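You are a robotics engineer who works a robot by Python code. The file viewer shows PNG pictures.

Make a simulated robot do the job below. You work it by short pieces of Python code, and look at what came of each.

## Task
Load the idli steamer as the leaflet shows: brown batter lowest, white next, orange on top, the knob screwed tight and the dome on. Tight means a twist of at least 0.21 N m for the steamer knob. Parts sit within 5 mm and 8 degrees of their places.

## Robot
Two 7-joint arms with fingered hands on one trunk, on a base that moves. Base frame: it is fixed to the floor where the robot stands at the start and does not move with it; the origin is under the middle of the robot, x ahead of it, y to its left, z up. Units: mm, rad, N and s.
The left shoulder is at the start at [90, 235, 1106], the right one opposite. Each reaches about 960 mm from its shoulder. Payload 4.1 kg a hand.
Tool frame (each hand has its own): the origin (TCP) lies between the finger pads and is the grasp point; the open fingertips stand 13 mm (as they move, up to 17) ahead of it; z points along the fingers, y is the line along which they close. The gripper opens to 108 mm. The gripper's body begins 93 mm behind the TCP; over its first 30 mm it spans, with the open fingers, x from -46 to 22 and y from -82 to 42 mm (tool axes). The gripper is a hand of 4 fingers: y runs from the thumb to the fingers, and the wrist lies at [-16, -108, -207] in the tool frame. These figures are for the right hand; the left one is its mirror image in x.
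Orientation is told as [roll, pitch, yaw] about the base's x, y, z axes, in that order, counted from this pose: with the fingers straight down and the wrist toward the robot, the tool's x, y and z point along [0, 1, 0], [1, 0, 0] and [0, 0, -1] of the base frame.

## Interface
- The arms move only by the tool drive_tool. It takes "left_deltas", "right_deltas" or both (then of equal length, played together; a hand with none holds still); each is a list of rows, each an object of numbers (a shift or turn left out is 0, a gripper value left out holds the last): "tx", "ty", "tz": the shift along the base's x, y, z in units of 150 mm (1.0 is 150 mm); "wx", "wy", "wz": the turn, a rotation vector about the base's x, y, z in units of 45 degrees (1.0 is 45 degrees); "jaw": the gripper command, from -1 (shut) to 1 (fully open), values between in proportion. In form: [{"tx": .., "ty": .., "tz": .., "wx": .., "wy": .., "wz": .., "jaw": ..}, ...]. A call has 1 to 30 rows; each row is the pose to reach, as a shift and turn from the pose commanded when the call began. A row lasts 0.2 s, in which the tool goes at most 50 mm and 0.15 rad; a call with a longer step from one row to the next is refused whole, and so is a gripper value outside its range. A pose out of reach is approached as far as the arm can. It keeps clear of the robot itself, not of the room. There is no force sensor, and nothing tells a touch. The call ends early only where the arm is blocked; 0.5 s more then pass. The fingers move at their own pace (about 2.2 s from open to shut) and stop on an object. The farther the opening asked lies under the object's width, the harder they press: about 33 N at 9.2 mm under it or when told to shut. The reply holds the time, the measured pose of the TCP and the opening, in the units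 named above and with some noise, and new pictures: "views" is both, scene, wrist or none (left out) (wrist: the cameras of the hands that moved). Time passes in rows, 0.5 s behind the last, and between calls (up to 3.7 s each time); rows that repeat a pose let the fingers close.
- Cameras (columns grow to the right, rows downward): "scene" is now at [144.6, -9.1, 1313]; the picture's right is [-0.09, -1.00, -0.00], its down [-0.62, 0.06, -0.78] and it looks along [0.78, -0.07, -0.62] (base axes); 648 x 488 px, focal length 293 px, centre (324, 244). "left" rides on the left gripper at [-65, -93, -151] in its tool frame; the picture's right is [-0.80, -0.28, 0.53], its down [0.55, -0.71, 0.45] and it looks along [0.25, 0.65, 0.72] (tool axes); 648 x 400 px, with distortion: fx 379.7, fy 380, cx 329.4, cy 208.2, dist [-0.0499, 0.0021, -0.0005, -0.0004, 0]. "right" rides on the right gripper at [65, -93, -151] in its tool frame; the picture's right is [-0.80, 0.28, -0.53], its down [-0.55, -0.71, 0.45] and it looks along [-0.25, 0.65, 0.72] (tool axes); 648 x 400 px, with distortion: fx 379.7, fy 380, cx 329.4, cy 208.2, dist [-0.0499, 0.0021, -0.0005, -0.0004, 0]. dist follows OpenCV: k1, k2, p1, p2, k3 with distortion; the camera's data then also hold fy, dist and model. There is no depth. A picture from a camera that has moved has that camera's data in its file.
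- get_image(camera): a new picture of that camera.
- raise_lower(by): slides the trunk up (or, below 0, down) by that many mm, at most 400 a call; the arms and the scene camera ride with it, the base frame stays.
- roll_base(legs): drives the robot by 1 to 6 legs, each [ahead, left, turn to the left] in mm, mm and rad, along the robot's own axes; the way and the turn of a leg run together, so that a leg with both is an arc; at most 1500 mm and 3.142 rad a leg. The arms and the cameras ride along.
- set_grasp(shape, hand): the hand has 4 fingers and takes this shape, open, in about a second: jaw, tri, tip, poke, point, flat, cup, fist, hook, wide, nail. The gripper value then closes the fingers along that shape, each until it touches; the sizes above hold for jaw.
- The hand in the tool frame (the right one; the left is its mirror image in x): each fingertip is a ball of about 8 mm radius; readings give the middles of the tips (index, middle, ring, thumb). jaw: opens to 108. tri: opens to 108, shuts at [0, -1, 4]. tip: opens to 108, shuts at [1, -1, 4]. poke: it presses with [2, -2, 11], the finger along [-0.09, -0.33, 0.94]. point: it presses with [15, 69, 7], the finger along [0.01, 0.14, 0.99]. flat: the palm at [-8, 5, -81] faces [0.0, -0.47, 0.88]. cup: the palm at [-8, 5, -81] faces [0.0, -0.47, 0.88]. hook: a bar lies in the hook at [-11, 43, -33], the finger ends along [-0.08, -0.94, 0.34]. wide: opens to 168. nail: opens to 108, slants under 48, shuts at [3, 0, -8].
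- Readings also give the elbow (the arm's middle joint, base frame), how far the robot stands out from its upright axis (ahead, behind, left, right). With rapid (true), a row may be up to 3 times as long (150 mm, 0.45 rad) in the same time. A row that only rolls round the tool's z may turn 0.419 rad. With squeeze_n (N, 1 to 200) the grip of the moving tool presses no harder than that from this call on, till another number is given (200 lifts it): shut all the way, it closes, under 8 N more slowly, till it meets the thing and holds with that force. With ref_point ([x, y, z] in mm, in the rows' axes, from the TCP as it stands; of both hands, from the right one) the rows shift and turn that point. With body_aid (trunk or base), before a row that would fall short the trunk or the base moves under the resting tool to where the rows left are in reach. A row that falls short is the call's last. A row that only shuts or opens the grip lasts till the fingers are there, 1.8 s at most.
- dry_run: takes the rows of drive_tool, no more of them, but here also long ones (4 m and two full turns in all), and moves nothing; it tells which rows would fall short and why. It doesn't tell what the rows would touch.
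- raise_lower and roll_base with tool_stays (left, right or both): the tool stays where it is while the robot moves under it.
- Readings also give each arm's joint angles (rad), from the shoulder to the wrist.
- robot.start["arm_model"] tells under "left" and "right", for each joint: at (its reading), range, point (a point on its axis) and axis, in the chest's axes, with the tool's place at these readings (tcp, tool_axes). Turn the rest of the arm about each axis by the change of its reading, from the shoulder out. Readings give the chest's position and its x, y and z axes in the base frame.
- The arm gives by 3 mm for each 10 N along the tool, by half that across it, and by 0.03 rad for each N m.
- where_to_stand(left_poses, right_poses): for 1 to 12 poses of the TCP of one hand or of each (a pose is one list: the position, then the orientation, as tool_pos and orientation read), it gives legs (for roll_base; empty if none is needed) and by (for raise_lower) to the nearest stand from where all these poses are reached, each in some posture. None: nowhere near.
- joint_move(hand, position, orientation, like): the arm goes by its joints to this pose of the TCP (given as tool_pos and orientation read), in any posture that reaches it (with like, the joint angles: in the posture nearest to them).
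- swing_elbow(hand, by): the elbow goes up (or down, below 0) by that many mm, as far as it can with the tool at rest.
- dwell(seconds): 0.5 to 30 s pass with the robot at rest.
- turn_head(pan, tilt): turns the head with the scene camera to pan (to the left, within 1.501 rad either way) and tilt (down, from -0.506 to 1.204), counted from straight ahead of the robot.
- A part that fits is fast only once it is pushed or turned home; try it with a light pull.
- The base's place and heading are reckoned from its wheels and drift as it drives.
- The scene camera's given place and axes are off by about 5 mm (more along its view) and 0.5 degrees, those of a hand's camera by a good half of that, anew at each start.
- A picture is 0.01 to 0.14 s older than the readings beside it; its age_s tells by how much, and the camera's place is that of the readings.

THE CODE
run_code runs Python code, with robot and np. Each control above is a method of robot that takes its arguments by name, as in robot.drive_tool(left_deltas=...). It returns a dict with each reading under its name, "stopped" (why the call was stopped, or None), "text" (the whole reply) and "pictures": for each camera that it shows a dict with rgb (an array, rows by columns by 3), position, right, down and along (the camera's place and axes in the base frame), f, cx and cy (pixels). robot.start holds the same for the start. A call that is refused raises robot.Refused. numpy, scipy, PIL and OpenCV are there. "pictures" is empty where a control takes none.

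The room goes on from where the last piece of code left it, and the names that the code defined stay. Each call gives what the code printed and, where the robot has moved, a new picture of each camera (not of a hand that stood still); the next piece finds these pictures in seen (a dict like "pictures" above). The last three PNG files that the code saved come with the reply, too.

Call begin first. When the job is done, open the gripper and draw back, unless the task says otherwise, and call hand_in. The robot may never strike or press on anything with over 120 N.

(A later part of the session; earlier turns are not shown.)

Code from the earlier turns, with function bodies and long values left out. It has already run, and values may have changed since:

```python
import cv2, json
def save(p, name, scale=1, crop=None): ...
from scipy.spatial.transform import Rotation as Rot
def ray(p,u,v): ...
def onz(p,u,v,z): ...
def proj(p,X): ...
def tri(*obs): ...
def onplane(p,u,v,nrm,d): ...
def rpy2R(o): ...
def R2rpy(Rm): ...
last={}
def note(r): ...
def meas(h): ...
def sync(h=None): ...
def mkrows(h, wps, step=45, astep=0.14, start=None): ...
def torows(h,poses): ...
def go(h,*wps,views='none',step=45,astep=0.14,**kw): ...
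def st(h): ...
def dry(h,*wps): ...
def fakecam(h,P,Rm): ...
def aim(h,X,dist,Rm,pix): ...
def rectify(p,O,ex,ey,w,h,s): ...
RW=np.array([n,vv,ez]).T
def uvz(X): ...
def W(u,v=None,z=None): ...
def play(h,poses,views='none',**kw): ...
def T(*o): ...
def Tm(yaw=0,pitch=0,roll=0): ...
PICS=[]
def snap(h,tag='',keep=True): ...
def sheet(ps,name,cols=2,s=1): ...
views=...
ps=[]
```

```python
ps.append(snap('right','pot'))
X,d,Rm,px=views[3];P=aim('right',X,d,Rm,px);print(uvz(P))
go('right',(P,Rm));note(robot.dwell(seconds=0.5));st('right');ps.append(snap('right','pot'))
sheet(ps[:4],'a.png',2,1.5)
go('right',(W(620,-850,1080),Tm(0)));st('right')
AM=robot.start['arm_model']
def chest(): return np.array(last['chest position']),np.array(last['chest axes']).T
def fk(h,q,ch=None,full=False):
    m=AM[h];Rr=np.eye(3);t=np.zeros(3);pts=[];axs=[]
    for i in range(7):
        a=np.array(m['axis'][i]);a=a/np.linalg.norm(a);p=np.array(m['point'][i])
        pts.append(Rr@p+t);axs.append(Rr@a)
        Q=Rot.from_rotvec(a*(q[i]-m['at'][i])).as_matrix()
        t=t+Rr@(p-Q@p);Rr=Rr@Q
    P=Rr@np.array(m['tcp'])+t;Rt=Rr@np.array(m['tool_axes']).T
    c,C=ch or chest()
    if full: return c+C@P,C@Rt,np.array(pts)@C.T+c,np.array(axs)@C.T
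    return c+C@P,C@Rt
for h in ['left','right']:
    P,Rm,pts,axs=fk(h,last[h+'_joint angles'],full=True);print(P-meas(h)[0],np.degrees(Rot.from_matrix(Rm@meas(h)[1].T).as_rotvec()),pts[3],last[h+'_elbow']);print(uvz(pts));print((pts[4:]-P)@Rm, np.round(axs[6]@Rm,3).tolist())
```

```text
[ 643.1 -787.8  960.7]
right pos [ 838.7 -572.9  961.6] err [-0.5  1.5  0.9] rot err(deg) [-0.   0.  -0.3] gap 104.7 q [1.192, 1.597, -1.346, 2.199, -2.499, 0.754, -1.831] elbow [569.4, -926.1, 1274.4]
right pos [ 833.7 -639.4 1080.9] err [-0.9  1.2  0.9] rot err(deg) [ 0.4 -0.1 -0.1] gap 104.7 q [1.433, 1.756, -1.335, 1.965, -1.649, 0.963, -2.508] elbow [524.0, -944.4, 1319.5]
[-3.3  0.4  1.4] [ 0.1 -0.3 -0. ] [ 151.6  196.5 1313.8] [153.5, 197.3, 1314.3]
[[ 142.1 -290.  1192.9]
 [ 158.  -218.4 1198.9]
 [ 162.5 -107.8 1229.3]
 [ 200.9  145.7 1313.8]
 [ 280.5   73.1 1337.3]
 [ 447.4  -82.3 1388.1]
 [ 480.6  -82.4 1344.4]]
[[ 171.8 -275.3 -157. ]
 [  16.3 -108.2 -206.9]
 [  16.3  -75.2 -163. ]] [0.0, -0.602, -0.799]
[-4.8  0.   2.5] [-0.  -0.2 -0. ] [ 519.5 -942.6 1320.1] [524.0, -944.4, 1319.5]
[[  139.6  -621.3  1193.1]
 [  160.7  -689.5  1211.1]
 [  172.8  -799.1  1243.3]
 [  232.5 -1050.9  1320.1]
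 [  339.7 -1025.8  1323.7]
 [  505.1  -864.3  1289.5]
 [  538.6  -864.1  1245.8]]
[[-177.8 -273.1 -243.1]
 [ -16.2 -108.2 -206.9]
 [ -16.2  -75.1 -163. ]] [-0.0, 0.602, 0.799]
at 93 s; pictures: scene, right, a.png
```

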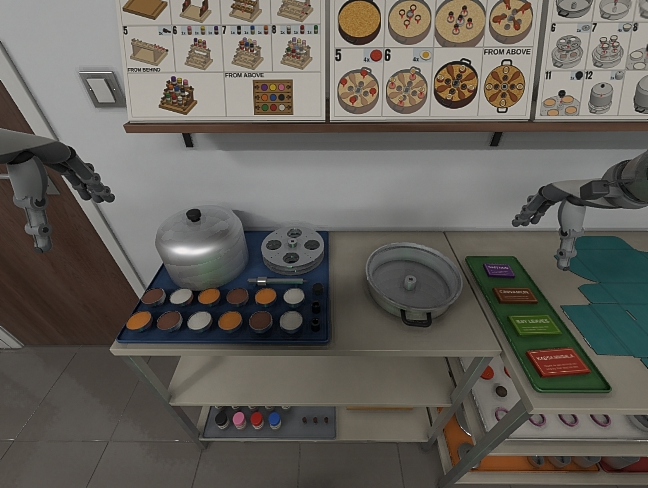

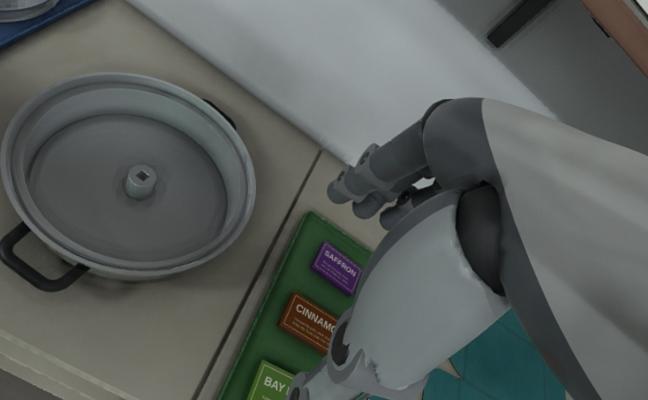

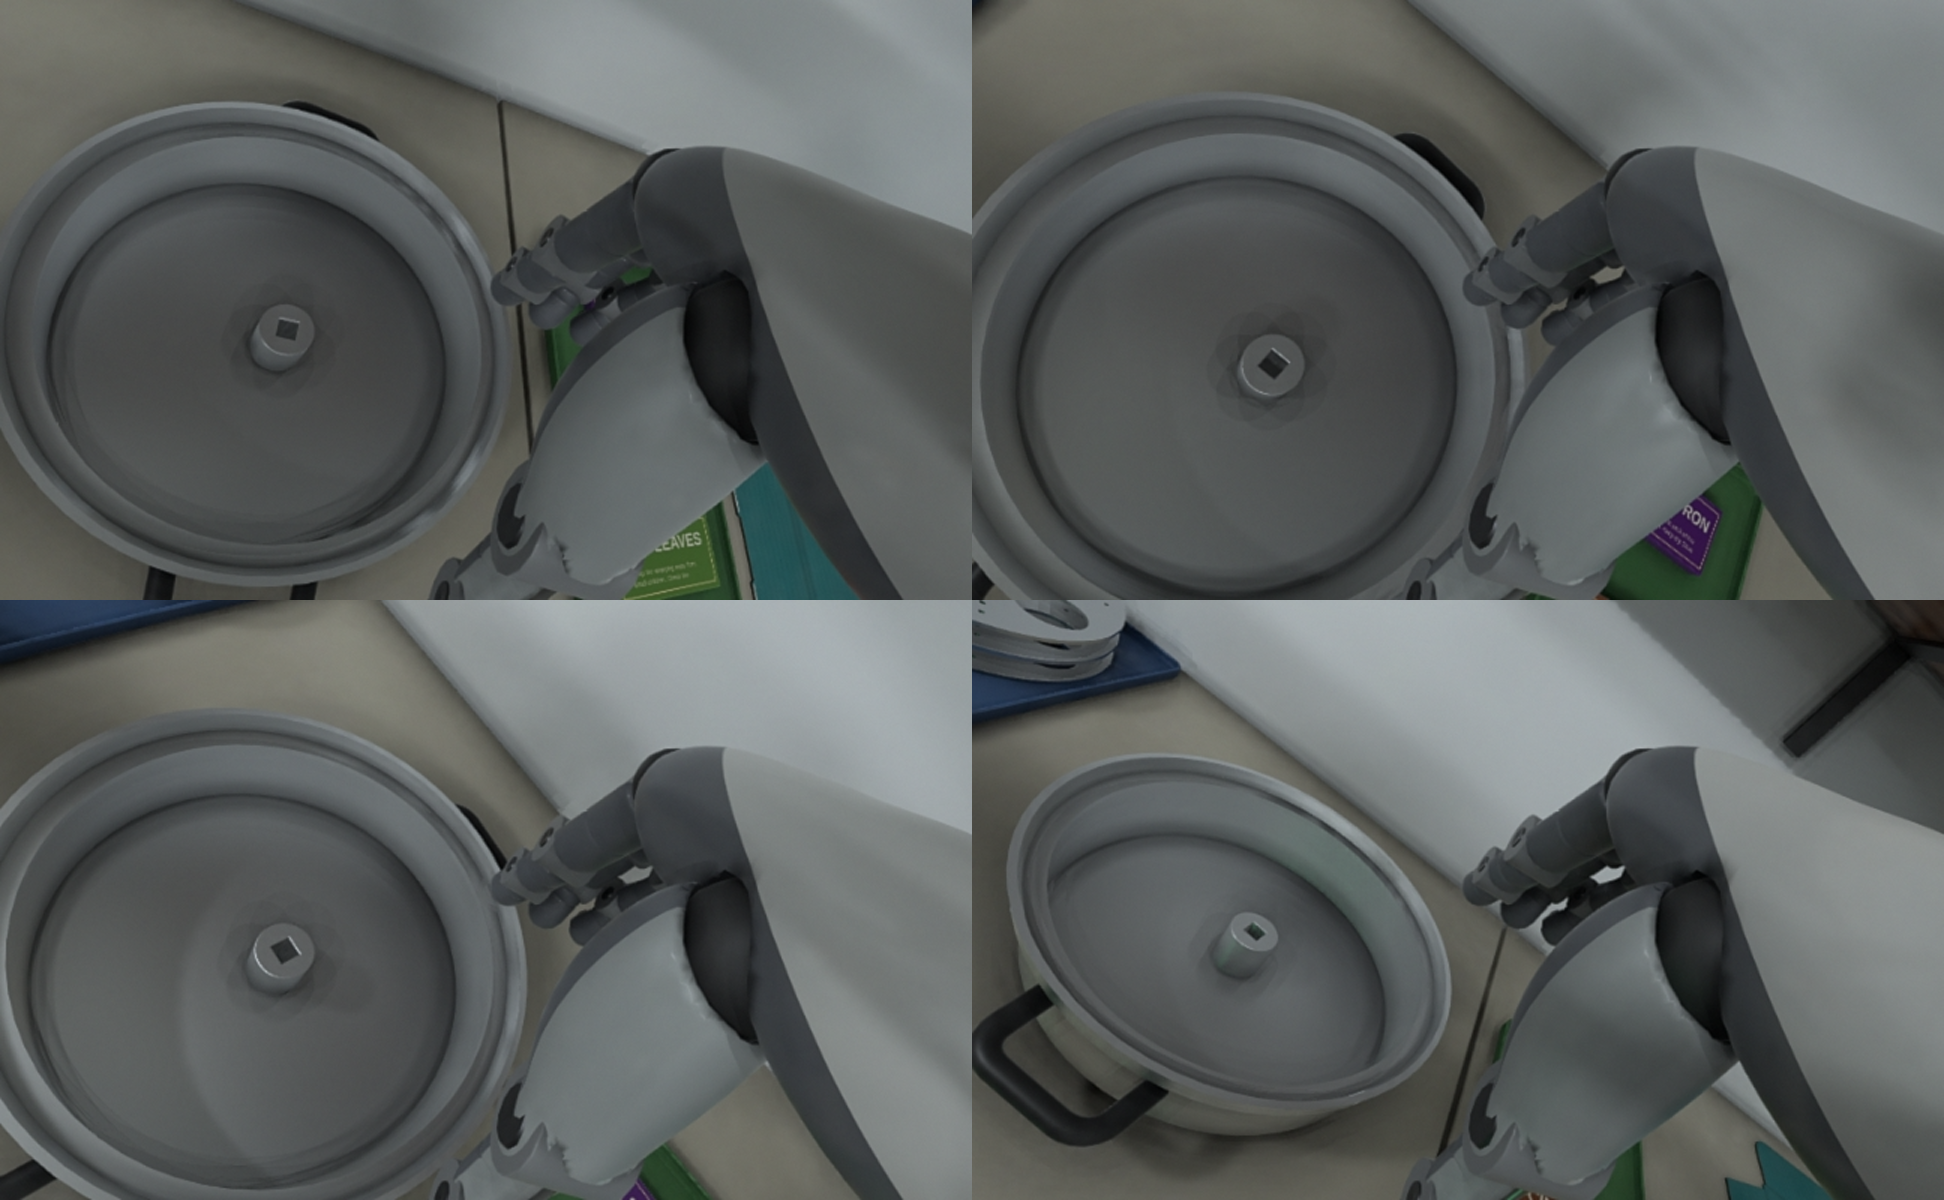

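```python
def handpts(h,P,Rm):
    s=-1 if h=='left' else 1
    pts=np.array([[9,70,10],[-28,70,10],[-7,-70,10],[25,40,-90],[-50,40,-90],[-50,-82,-90],[22,-82,-90],[85,-93,-151],[-16,-108,-207]],float)*[s,1,1]
    return uvz(P+pts@Rm.T)
def domeclr(h,P,Rm):
    q=handpts(h,P,Rm);dr=np.hypot(q[:,0]-811,q[:,1]+143)-130;dz=q[:,2]-1010
    return np.maximum(dr,dz).min(),q[:,2].min()
views=[(W(680,-150,812),400,Tm(0,0.2),(470,220)),(W(720,-330,810),400,Tm(0),(470,190)),(W(760,-340,810),380,Tm(0.5,0.1),(470,200)),(W(780,-380,810),400,Tm(0.2,-0.3,0.2),(470,200)),(W(800,-400,810),420,Tm(-0.5,0.1,0.0),(420,200)),(W(776,-699,815),360,Tm(-0.3,0.1),(460,220)),(W(776,-699,815),360,Tm(-0.8,-0.1),(460,220))]
for X,d,Rm,px in views:
    P=aim('left',X,d,Rm,px);print(uvz(P),domeclr('left',P,Rm));print(robot.dry_run(left_deltas=torows('left',[(P,Rm,None)]))['text'].split('\n')[0])
```

```text
[ 617.   -72.6 1026.9] (np.float64(11.440286110957345), np.float64(1003.1991553887772))
every row is in reach
[ 594.6 -236.3  994.5] (np.float64(30.277812847852942), np.float64(984.4813272075471))
left hand would fall short: row 1 (row 1: joint 4, 6 at its end (1 is at the shoulder); short by 164.0 mm and 0.0 rad; another posture of the arm reaches the last pose; with body_aid the robot looks for a place from which the rows are in reach)
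[ 639.  -306.9  992.2] (np.float64(34.256790218434645), np.float64(975.2389669276703))
every row is in reach
[ 600.5 -366.5  968.9] (np.float64(104.89158035919877), np.float64(940.1685438856044))
left hand would fall short: row 1 (row 1: joint 4 at its end (1 is at the shoulder); short by 306.0 mm and 0.384 rad; another posture of the arm reaches the last pose; with body_aid the robot looks for a place from which the rows are in reach)
[ 705.7 -295.3 1015. ] (np.float64(33.68387110287793), np.float64(998.0877872703794))
every row is in reach
[ 727.2 -611.7  984.2] (np.float64(292.799814752076), np.float64(967.2327492767407))
every row is in reach
[ 752.6 -575.9  966.4] (np.float64(213.95851238553666), np.float64(949.4719648849508))
every row is in reach
at 93 s; pictures: scene
```

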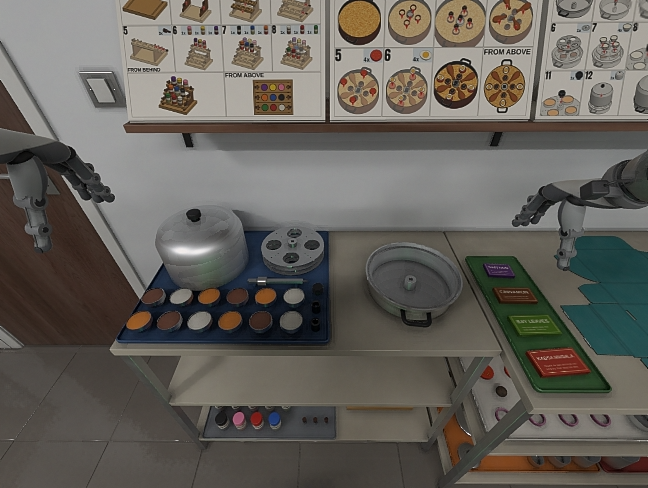

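```python
from scipy.optimize import least_squares
from scipy import ndimage as ndi
# camera corrections: [dx,dy,dz (camera axes), rx,ry,rz (camera axes)]
CAL={'right':np.zeros(6),'left':np.zeros(6),'scene':np.zeros(6)}
def cam(p,cal=None,ex=None):
    c=CAL[p['h']] if cal is None else cal
    if ex is not None: c=c+ex
    M=np.array([p['right'],p['down'],p['along']]).T
    U,_,Vt=np.linalg.svd(M);M=U@Vt
    q=dict(p);q['position']=uvz(np.array(p['position'])+M@c[:3]);M=RW.T@M@Rot.from_rotvec(c[3:6]).as_matrix()
    q['right'],q['down'],q['along']=M.T
    return q   # camera in table frame
for p in PICS: print(p['i'],p['h'],p['tag'],end='; ')
# rough plate dots from picture 5 and 6
def C(i): return cam(PICS[i])
def TT(*o):
    X,e=tri(*[(C(i),u,v) for i,u,v in o]);print(X,e);return X
d1=TT((5,158/1.5,201/1.5),(6,(1151-972)/1.5,270/1.5),(7,316/1.5,(826-600)/1.5),(10,(1155-972)/1.5,188/1.5))
d2=TT((5,371/1.5,341/1.5),(6,(1342-972)/1.5,392/1.5),(7,407/1.5,(986-600)/1.5),(10,(1289-972)/1.5,227/1.5))
d3=TT((5,292/1.5,87/1.5),(6,(1241-972)/1.5,206/1.5),(10,(1136-972)/1.5,46/1.5))
d4=TT((5,216/1.5,202/1.5),(6,(1198-972)/1.5,276/1.5),(7,353/1.5,(845-600)/1.5),(10,(1181-972)/1.5,172/1.5))
TT((5,336/1.5,187/1.5),(6,(1297-972)/1.5,272/1.5),(7,440/1.5,(873-600)/1.5),(10,(1241-972)/1.5,129/1.5))
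TT((1,191/1.5,274/1.5),(2,(1212-972)/1.5,249/1.5),(3,182/1.5,(913-600)/1.5),(10,(1181-972)/1.5,419/1.5))
TT((11,287/1.5,328/1.5),(12,(1272-972)/1.5,364/1.5),(13,285/1.5,(949-600)/1.5),(14,(1254-972)/1.5,(931-600)/1.5))
```

```text
0 left l0; 1 right tray; 2 right tray; 3 right tray; 4 right tray; 5 right tray; 6 right tray; 7 right tray; 8 right tray; 9 right tray; 10 right tray; 11 right pot; 12 right pot; 13 right pot; 14 right pot; [ 861.8 -293.2  825.4] [0.9, 1.1, 0.3, 2.0]
[ 875.7 -412.3  805.8] [4.4, 6.5, 2.5, 5.5]
[ 981.9 -294.3  826.3] [0.7, 0.8, 1.5]
[ 880.1 -311.7  825.3] [1.0, 0.9, 0.5, 1.8]
[ 921.6 -353.7  839.6] [0.8, 0.8, 0.6, 1.6]
[ 721.1 -293.1  814.1] [0.7, 3.5, 2.6, 1.2]
[ 775.1 -696.5  818.6] [1.9, 0.2, 1.5, 0.5]
at 93 s; pictures: none, as the robot has not moved
```

```python
def gray(p): return p['rgb'].astype(np.float32).mean(2)
def samp(img,uv): return ndi.map_coordinates(img,[uv[...,1],uv[...,0]],order=1,mode='nearest')
# hand mask (right camera; mirrored for left)
HM=np.zeros((400,648),np.uint8);cv2.fillPoly(HM,[np.array([[318,190],[330,165],[420,110],[440,90],[490,90],[648,145],[648,400],[275,400],[285,370],[322,345],[345,270],[360,235]])],1)
def free(p,uv):
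    u=np.round(uv[...,0]).astype(int);v=np.round(uv[...,1]).astype(int)
    H,Wd=p['rgb'].shape[:2]
    ok=(u>4)&(u<Wd-5)&(v>4)&(v<H-5)
    if p['h']=='scene' or p.get('nomask'): return ok
    M=HM if p['h']=='right' else HM[:,::-1]
    return ok&(M[np.clip(v,0,H-1),np.clip(u,0,Wd-1)]==0)
def finddot(p,uv,rad=4):
    g=gray(p);d=cv2.GaussianBlur(g,(0,0),3.0)-cv2.GaussianBlur(g,(0,0),0.9)
    u,v=np.round(uv).astype(int);w=d[v-rad:v+rad+1,u-rad:u+rad+1]
    k=np.unravel_index(w.argmax(),w.shape);u+=k[1]-rad;v+=k[0]-rad
    if d[v,u]<6: return None
    w=np.clip(d[v-2:v+3,u-2:u+3]-0.3*d[v,u],0,None);ys,xs=np.mgrid[-2:3,-2:3]
    return np.array([u+(w*xs).sum()/w.sum(),v+(w*ys).sum()/w.sum()])
def dots3(c,z,a,rs=(59,72,85)):
    return np.array([[c[0]+r*np.cos(a+np.pi/4+k*np.pi/2),c[1]+r*np.sin(a+np.pi/4+k*np.pi/2),z] for k in range(4) for r in rs])
def circ(c,r,N=48):
    a=np.arange(N)*2*np.pi/N;return np.array(c)+r*np.stack([np.cos(a),np.sin(a),0*a],1)
def edgepts(q,c,r,img,mode,srch=4,N=48,thr=3,sel=None):
    X=circ(c,r,N);uv=proj(q,X);uv2=proj(q,circ(c,r+0.5,N));t=np.roll(uv,-1,0)-np.roll(uv,1,0);nr=np.stack([t[:,1],-t[:,0]],1);nr/=np.linalg.norm(nr,axis=1)[:,None]
    nr*=np.sign(((uv2-uv)*nr).sum(1))[:,None]
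    s=np.arange(-srch-2,srch+2.01,0.25);pr=samp(img,uv[:,None]+nr[:,None]*s[None,:,None])
    if mode=='ridge': sc_=pr-0.5*(np.roll(pr,8,1)+np.roll(pr,-8,1))
    elif mode=='up': sc_=np.roll(pr,-3,1)-np.roll(pr,3,1)
    elif mode=='down': sc_=np.roll(pr,3,1)-np.roll(pr,-3,1)
    else: sc_=abs(np.roll(pr,3,1)-np.roll(pr,-3,1))
    sc_=ndi.gaussian_filter1d(sc_,1.5,axis=1)[:,8:-8];k=sc_.argmax(1);out=uv+nr*s[8:-8][k][:,None]
    ok=free(q,out)&(sc_.max(1)>thr)&(k>0)&(k<sc_.shape[1]-1)&(((X-q['position'])@q['along'])>30)
    if sel is not None: ok&=sel(X)
    return out[ok]
def rays(q,uv):
    uv=np.array(uv,float).reshape(-1,2)
    if 'dist' in q:
        K=np.array([[q['f'],0,q['cx']],[0,q.get('fy',q['f']),q['cy']],[0,0,1]])
        xy=cv2.undistortPoints(uv[:,None,:],K,np.array(q['dist'],float))[:,0]
    else: xy=(uv-[q['cx'],q['cy']])/q['f']
    return xy[:,:1]*q['right']+xy[:,1:]*q['down']+q['along']
def onzs(q,uv,z):
    d=rays(q,uv);return q['position']+d*((z-q['position'][2])/d[:,2])[:,None]
def cres(q,uv,c,r):
    X=onzs(q,uv,c[2]);return np.hypot(X[:,0]-c[0],X[:,1]-c[1])-r
def draw(p,curves=(),pts=(),s=2,crop=None,gain=1):
    q=cam(p);im=cv2.resize(np.clip(p['rgb'].astype(float)*gain,0,255).astype(np.uint8),None,fx=s,fy=s,interpolation=cv2.INTER_CUBIC)
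    for X in curves:
        uv=((proj(q,X).reshape(-1,2)+0.5)*s-0.5)
        cv2.polylines(im,[np.round(uv*16).astype(np.int32)],True,(0,255,0),1,cv2.LINE_AA,4)
    for uv in pts:
        for a in np.array(uv).reshape(-1,2): cv2.circle(im,tuple(np.round(((a+0.5)*s-0.5)*16).astype(int).tolist()),24,(255,0,0),-1,cv2.LINE_AA,4)
    if crop: im=im[int(crop[1]*s):int(crop[3]*s),int(crop[0]*s):int(crop[2]*s)]
    return im
cups={(r_,k):np.array([721-78*r_,-293+74*(k-1),814.]) for r_ in (0,1) for k in range(6)}
sheet([draw(PICS[i],[circ(c,31) for c in cups.values()],[proj(C(i),dots3((921.6,-353.7),825.5,0))],1.5) for i in (1,3,9,0)],'a.png')
```

```text
at 93 s; pictures: a.png
```

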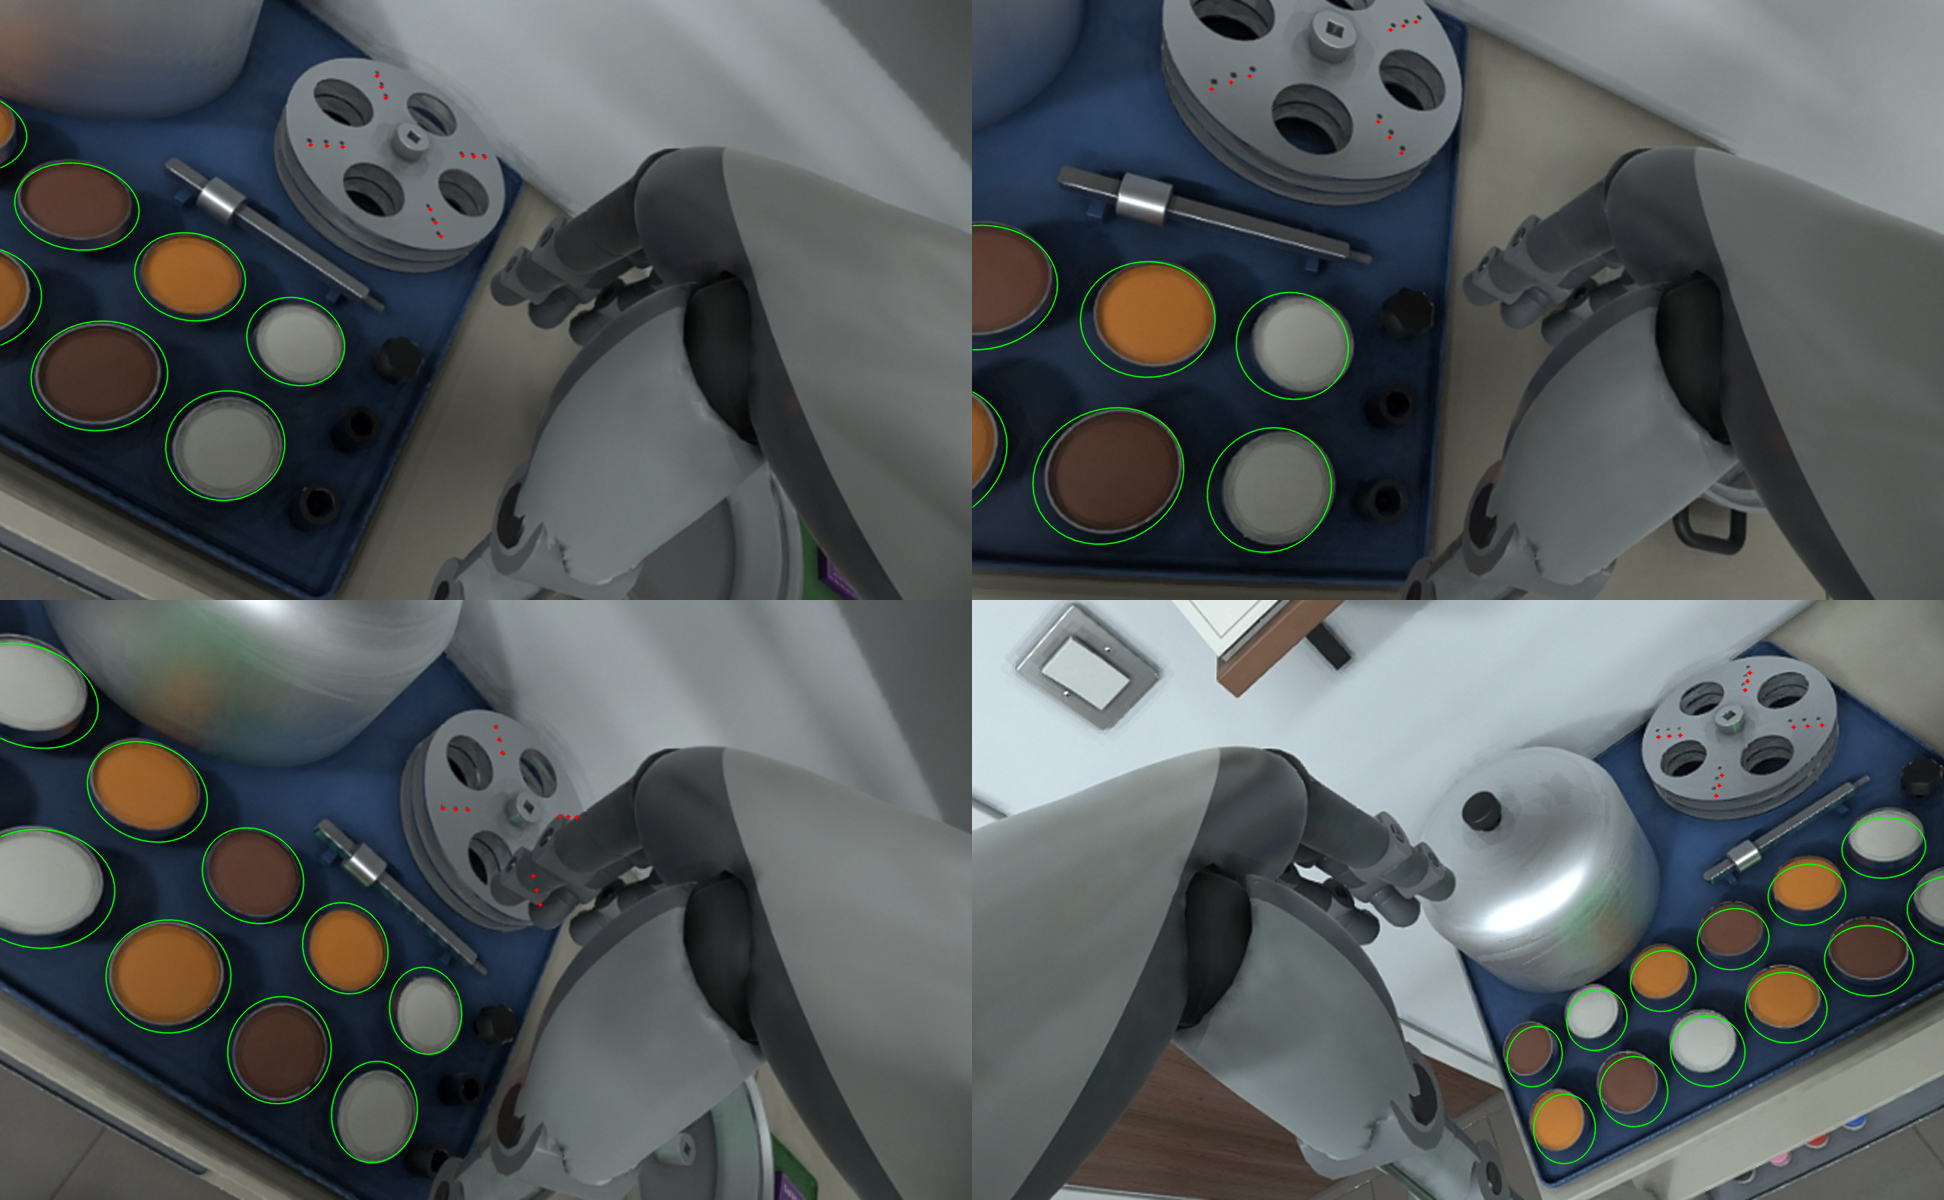

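```python
col={(0,0):'w',(0,1):'o',(0,2):'b',(0,3):'o',(0,4):'w',(0,5):'b',(1,0):'w',(1,1):'b',(1,2):'o',(1,3):'w',(1,4):'b',(1,5):'o'}
EX={}
PL=dict(c=np.array([921.6,-353.7]),z=825.5,a=0.,rs=np.array([59,72,85.]));CUP=dict(z=814.,r=27.5)
def detect(ids,srch):
    obs={}
    for i in ids:
        p=PICS[i];q=cam(p,ex=EX.get(i));o=dict(d=[],c=[])
        X=dots3(PL['c'],PL['z'],PL['a'],PL['rs']);uv=proj(q,X)
        for k in range(12):
            if free(p,uv[k]) and uv[k].min()>9 and uv[k,0]<638 and uv[k,1]<390:
                f=finddot(p,uv[k],min(srch,4))
                if f is not None:o['d'].append((k,f))
        b=p['rgb'][...,2].astype(np.float32)
        for key,c in cups.items():
            if col[key]=='w':continue
            e=edgepts(q,[c[0],c[1],CUP['z']],CUP['r'],b,'ridge',srch,32,8)
            if len(e)>10:o['c'].append((key,e))
        obs[i]=o
    return obs
def BA(obs,hands,fixw=False):
    ids=list(obs);keys=[k for k in cups if col[k]!='w']
    x0=np.concatenate([np.concatenate([CAL[h] for h in hands]),PL['c'],[PL['z'],PL['a']],PL['rs'],[CUP['z'],CUP['r']],np.concatenate([cups[k][:2] for k in keys]),np.concatenate([EX.get(i,np.zeros(6)) for i in ids])])
    nh=6*len(hands);nk=nh+9;ne=nk+2*len(keys)
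    def f(x,det=False):
        res=[];X=dots3(x[nh:nh+2],x[nh+2],x[nh+3],x[nh+4:nh+7]);dd=[]
        for j,i in enumerate(ids):
            p=PICS[i];hi=hands.index(p['h']);ex=x[ne+6*j:ne+6*j+6];q=cam(p,x[6*hi:6*hi+6],ex);o=obs[i];rr=[]
            if o['d']: rr.append((proj(q,X[[k for k,_ in o['d']]]).reshape(-1,2)-np.array([u for _,u in o['d']])).ravel()/0.3)
            for key,e in o['c']:
                kk=keys.index(key);rr.append(cres(q,e,[*x[nk+2*kk:nk+2*kk+2],x[nh+7]],x[nh+8])/0.6)
            if rr: res+=rr;dd.append(np.median(abs(np.concatenate(rr))))
            res.append(ex/np.array([.6,.6,.6,.002,.002,.002]))
        for hi in range(len(hands)): res.append(x[6*hi:6*hi+6]/np.array([3,3,4,.006,.006,.006]))
        return dd if det else np.concatenate(res)
    s=least_squares(f,x0,loss='soft_l1',x_scale='jac',max_nfev=25);x=s.x
    for hi,h in enumerate(hands): CAL[h]=x[6*hi:6*hi+6].copy()
    PL.update(c=x[nh:nh+2].copy(),z=x[nh+2],a=x[nh+3],rs=x[nh+4:nh+7].copy());CUP.update(z=x[nh+7],r=x[nh+8])
    for kk,k in enumerate(keys): cups[k]=np.array([*x[nk+2*kk:nk+2*kk+2],CUP['z']])
    for j,i in enumerate(ids): EX[i]=x[ne+6*j:ne+6*j+6].copy()
    cov=np.linalg.pinv(s.jac.T@s.jac);sd=np.sqrt(np.diag(cov))
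    for hi,h in enumerate(hands): print(h,CAL[h][:3],np.degrees(CAL[h][3:]).round(2).tolist(),'sd',sd[6*hi:6*hi+3])
    print(PL,CUP,'sd',sd[nh:nh+3]);print(np.round(f(x,True),2).tolist())
import time
ids=list(range(1,11))
for srch in (6,4,2):
    t0=time.time();obs=detect(ids,srch);BA(obs,['right']);print(time.time()-t0)
for i in ids: print(i,len(obs[i]['d']),len(obs[i]['c']),EX[i][:3],np.degrees(EX[i][3:]).round(2).tolist())
print(cups)
```

```text
code22:41: RuntimeWarning: invalid value encountered in sqrt
  cov=np.linalg.pinv(s.jac.T@s.jac);sd=np.sqrt(np.diag(cov))
right [0.7 0.2 4.6] [-0.4, 0.04, -0.29] sd [0.9 0.9 1.3]
{'c': array([ 919.3, -356.9]), 'z': np.float64(824.4327878984282), 'a': np.float64(-0.011291256562248218), 'rs': array([57.8, 70.8, 83.7])} {'z': np.float64(814.5394758038885), 'r': np.float64(27.392926014722523)} sd [1.  0.7 1. ]
[0.2, 0.15, 0.11, 0.11, 0.15, 0.16, 0.11, 0.23, 0.17, 0.16]
8.543474197387695
right [0.7 0.3 4.5] [-0.4, 0.05, -0.3] sd [0.9 0.9 1.2]
{'c': array([ 919.6, -356.9]), 'z': np.float64(824.2064999119239), 'a': np.float64(-0.01104743789268606), 'rs': array([57.9, 70.9, 83.8])} {'z': np.float64(814.4122377215845), 'r': np.float64(27.414969938451733)} sd [0.9 0.7 1. ]
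[0.15, 0.06, 0.04, 0.02, 0.17, 0.14, 0.06, 0.23, 0.15, 0.2]
3.175598382949829
right [0.7 0.2 4.5] [-0.41, 0.02, -0.31] sd [0.9 0.9 1.2]
{'c': array([ 919.8, -356.7]), 'z': np.float64(823.9856194479495), 'a': np.float64(-0.010929818449205191), 'rs': array([57.9, 70.9, 83.9])} {'z': np.float64(814.2698680790568), 'r': np.float64(27.427630337176712)} sd [0.9 0.7 1. ]
[0.12, 0.05, 0.03, 0.02, 0.16, 0.14, 0.03, 0.2, 0.25, 0.1]
3.125440835952759
1 12 3 [ 0.1  0.6 -0.1] [-0.02, 0.13, -0.04]
2 6 5 [0.7 0.4 0.8] [-0.04, 0.06, -0.02]
3 9 3 [-0.5  0.5 -0. ] [-0.12, -0.04, -0.02]
4 9 3 [-0.1 -0.2  0.1] [-0.02, -0.08, -0.03]
5 12 0 [ 0.3 -0.3  0.2] [0.03, 0.01, 0.04]
6 12 0 [ 0.1 -0.4 -0.1] [0.02, 0.04, 0.0]
7 11 2 [-0.7 -0.2 -0.1] [0.01, -0.11, 0.07]
8 12 3 [-0.   0.  -0.8] [-0.01, -0.0, 0.03]
9 6 5 [ 0.4 -0.1  0.3] [0.06, 0.01, -0.05]
10 12 3 [-0.2 -0.1 -0. ] [0.03, -0.01, 0.0]
{(0, 0): array([ 721., -367.,  814.]), (0, 1): array([ 720.7, -298.3,  814.3]), (0, 2): array([ 721.5, -222.4,  814.3]), (0, 3): array([ 722.5, -146.3,  814.3]), (0, 4): array([721., -71., 814.]), (0, 5): array([ 271956.5, -110774.8,     814.3]), (1, 0): array([ 643., -367.,  814.]), (1, 1): array([ 642.5, -297.5,  814.3]), (1, 2): array([ 643.4, -221.5,  814.3]), (1, 3): array([ 643., -145.,  814.]), (1, 4): array([83629. , 89461.3,   814.3]), (1, 5): array([ 221340.5, -119028.9,     814.3])}
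at 93 s; pictures: none, as the robot has not moved
```

```python
for r_ in (0,1):
    for k in range(6):
        if not(col[(r_,k)]!='w' and k<4): cups[(r_,k)]=np.array([720.7-78.2*r_+0.9*(k-1),-298.2+0.8*r_+76*(k-1),814.3])
def C(i): return cam(PICS[i],ex=EX.get(i))
def ortho(p,u0,u1,v0,v1,z,s=6,gain=1,grid=10,name=None):
    # top view at height z: up = +u, left = +v
    q=C(p) if isinstance(p,int) else cam(p,ex=EX.get(p.get('i')))
    im=rectify(q,np.array([u1,v1,z]),np.array([0,-1,0.]),np.array([-1,0,0.]),v1-v0,u1-u0,s)
    im=np.clip(im.astype(float)*gain,0,255).astype(np.uint8)
    if grid:
        for v in np.arange(np.ceil(v0/grid)*grid,v1,grid):
            x=int((v1-v)*s);cv2.line(im,(x,0),(x,8),(255,255,0),1)
            if v%(2*grid)==0: cv2.putText(im,str(int(v)),(x-16,20),0,0.4,(255,255,0),1)
        for u in np.arange(np.ceil(u0/grid)*grid,u1,grid):
            y=int((u1-u)*s);cv2.line(im,(0,y),(8,y),(255,255,0),1)
            if u%(2*grid)==0: cv2.putText(im,str(int(u)),(10,y+4),0,0.4,(255,255,0),1)
    return im
def zoom(p,box,s=5,gain=1,gam=1):
    p=PICS[p] if isinstance(p,int) else p
    x0,y0,x1,y1=box;im=p['rgb'][y0:y1,x0:x1].astype(float)
    im=np.clip(255*(im*gain/255)**gam,0,255).astype(np.uint8);im=cv2.resize(im,None,fx=s,fy=s,interpolation=cv2.INTER_CUBIC)
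    for x in range(int(np.ceil(x0/10)*10),x1,10):
        X=int((x-x0+.5)*s);cv2.line(im,(X,0),(X,6),(255,255,0),1)
        if x%20==0:cv2.putText(im,str(x),(X-12,18),0,0.4,(255,255,0),1)
    for y in range(int(np.ceil(y0/10)*10),y1,10):
        Y=int((y-y0+.5)*s);cv2.line(im,(0,Y),(6,Y),(255,255,0),1)
        if y%20==0:cv2.putText(im,str(y),(8,Y+4),0,0.4,(255,255,0),1)
    return im
sheet([zoom(3,(50,100,280,190),6,1.6),zoom(10,(30,175,260,245),6,1.6),zoom(8,(90,155,320,270),6,1.6)],'a.png',1)
sheet([ortho(i,760,820,-420,-220,804,7,1.6) for i in (3,4,7)],'b.png',1)
```

```text
at 93 s; pictures: b.png
```

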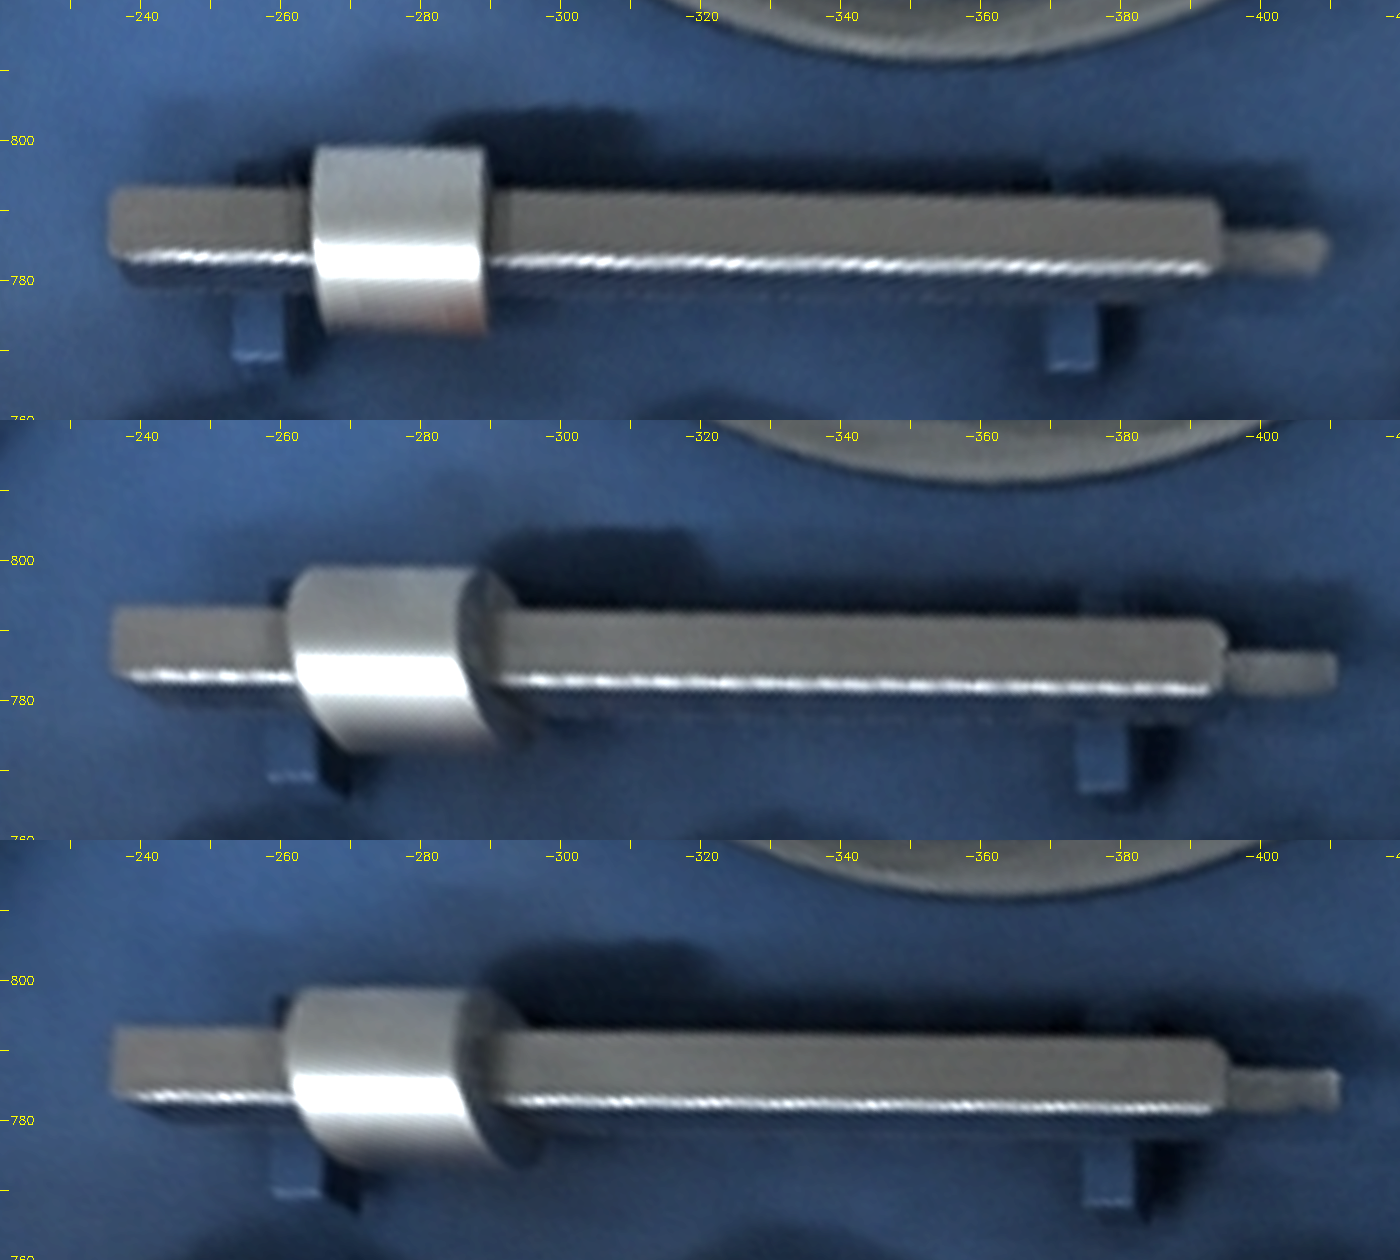

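View /workdir/runs/start0/a.png

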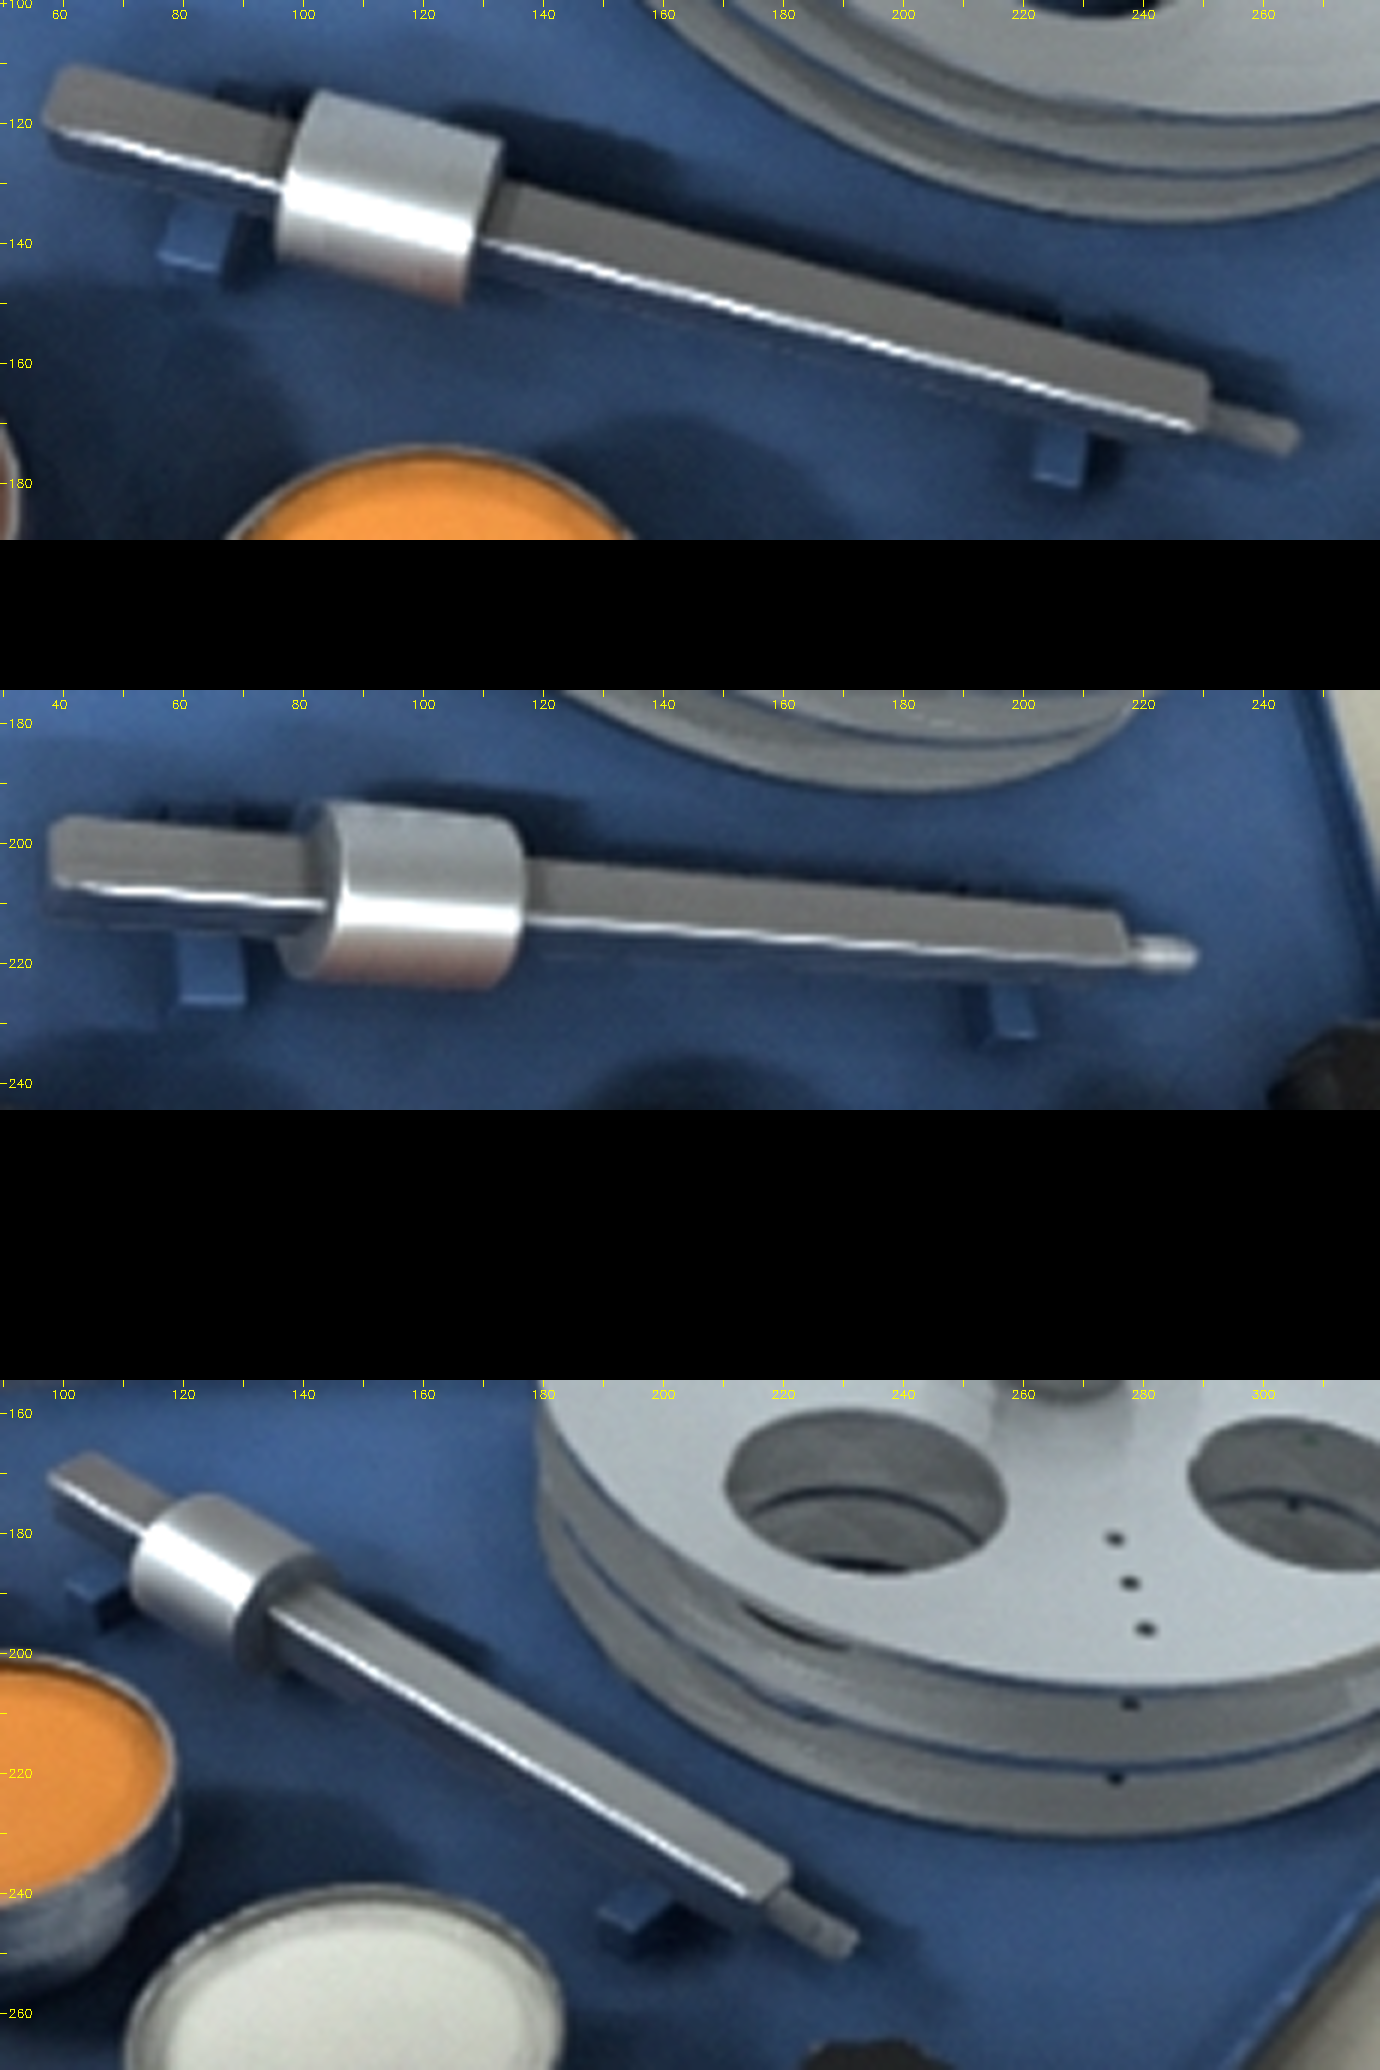

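```python
sheet([ortho(i,750,800,-722,-672,818,9,1.5) for i in (11,12,13,14)],'c.png',4)
sheet([ortho(i,895,945,-382,-332,838,9,1.5) for i in (3,5,7,10)],'d.png',4)
sheet([ortho(i,620,780,-470,-400,812,5,4) for i in (1,2,3,4,8)],'e.png',5)
```

```text
at 93 s; pictures: c.png, d.png, e.png
```

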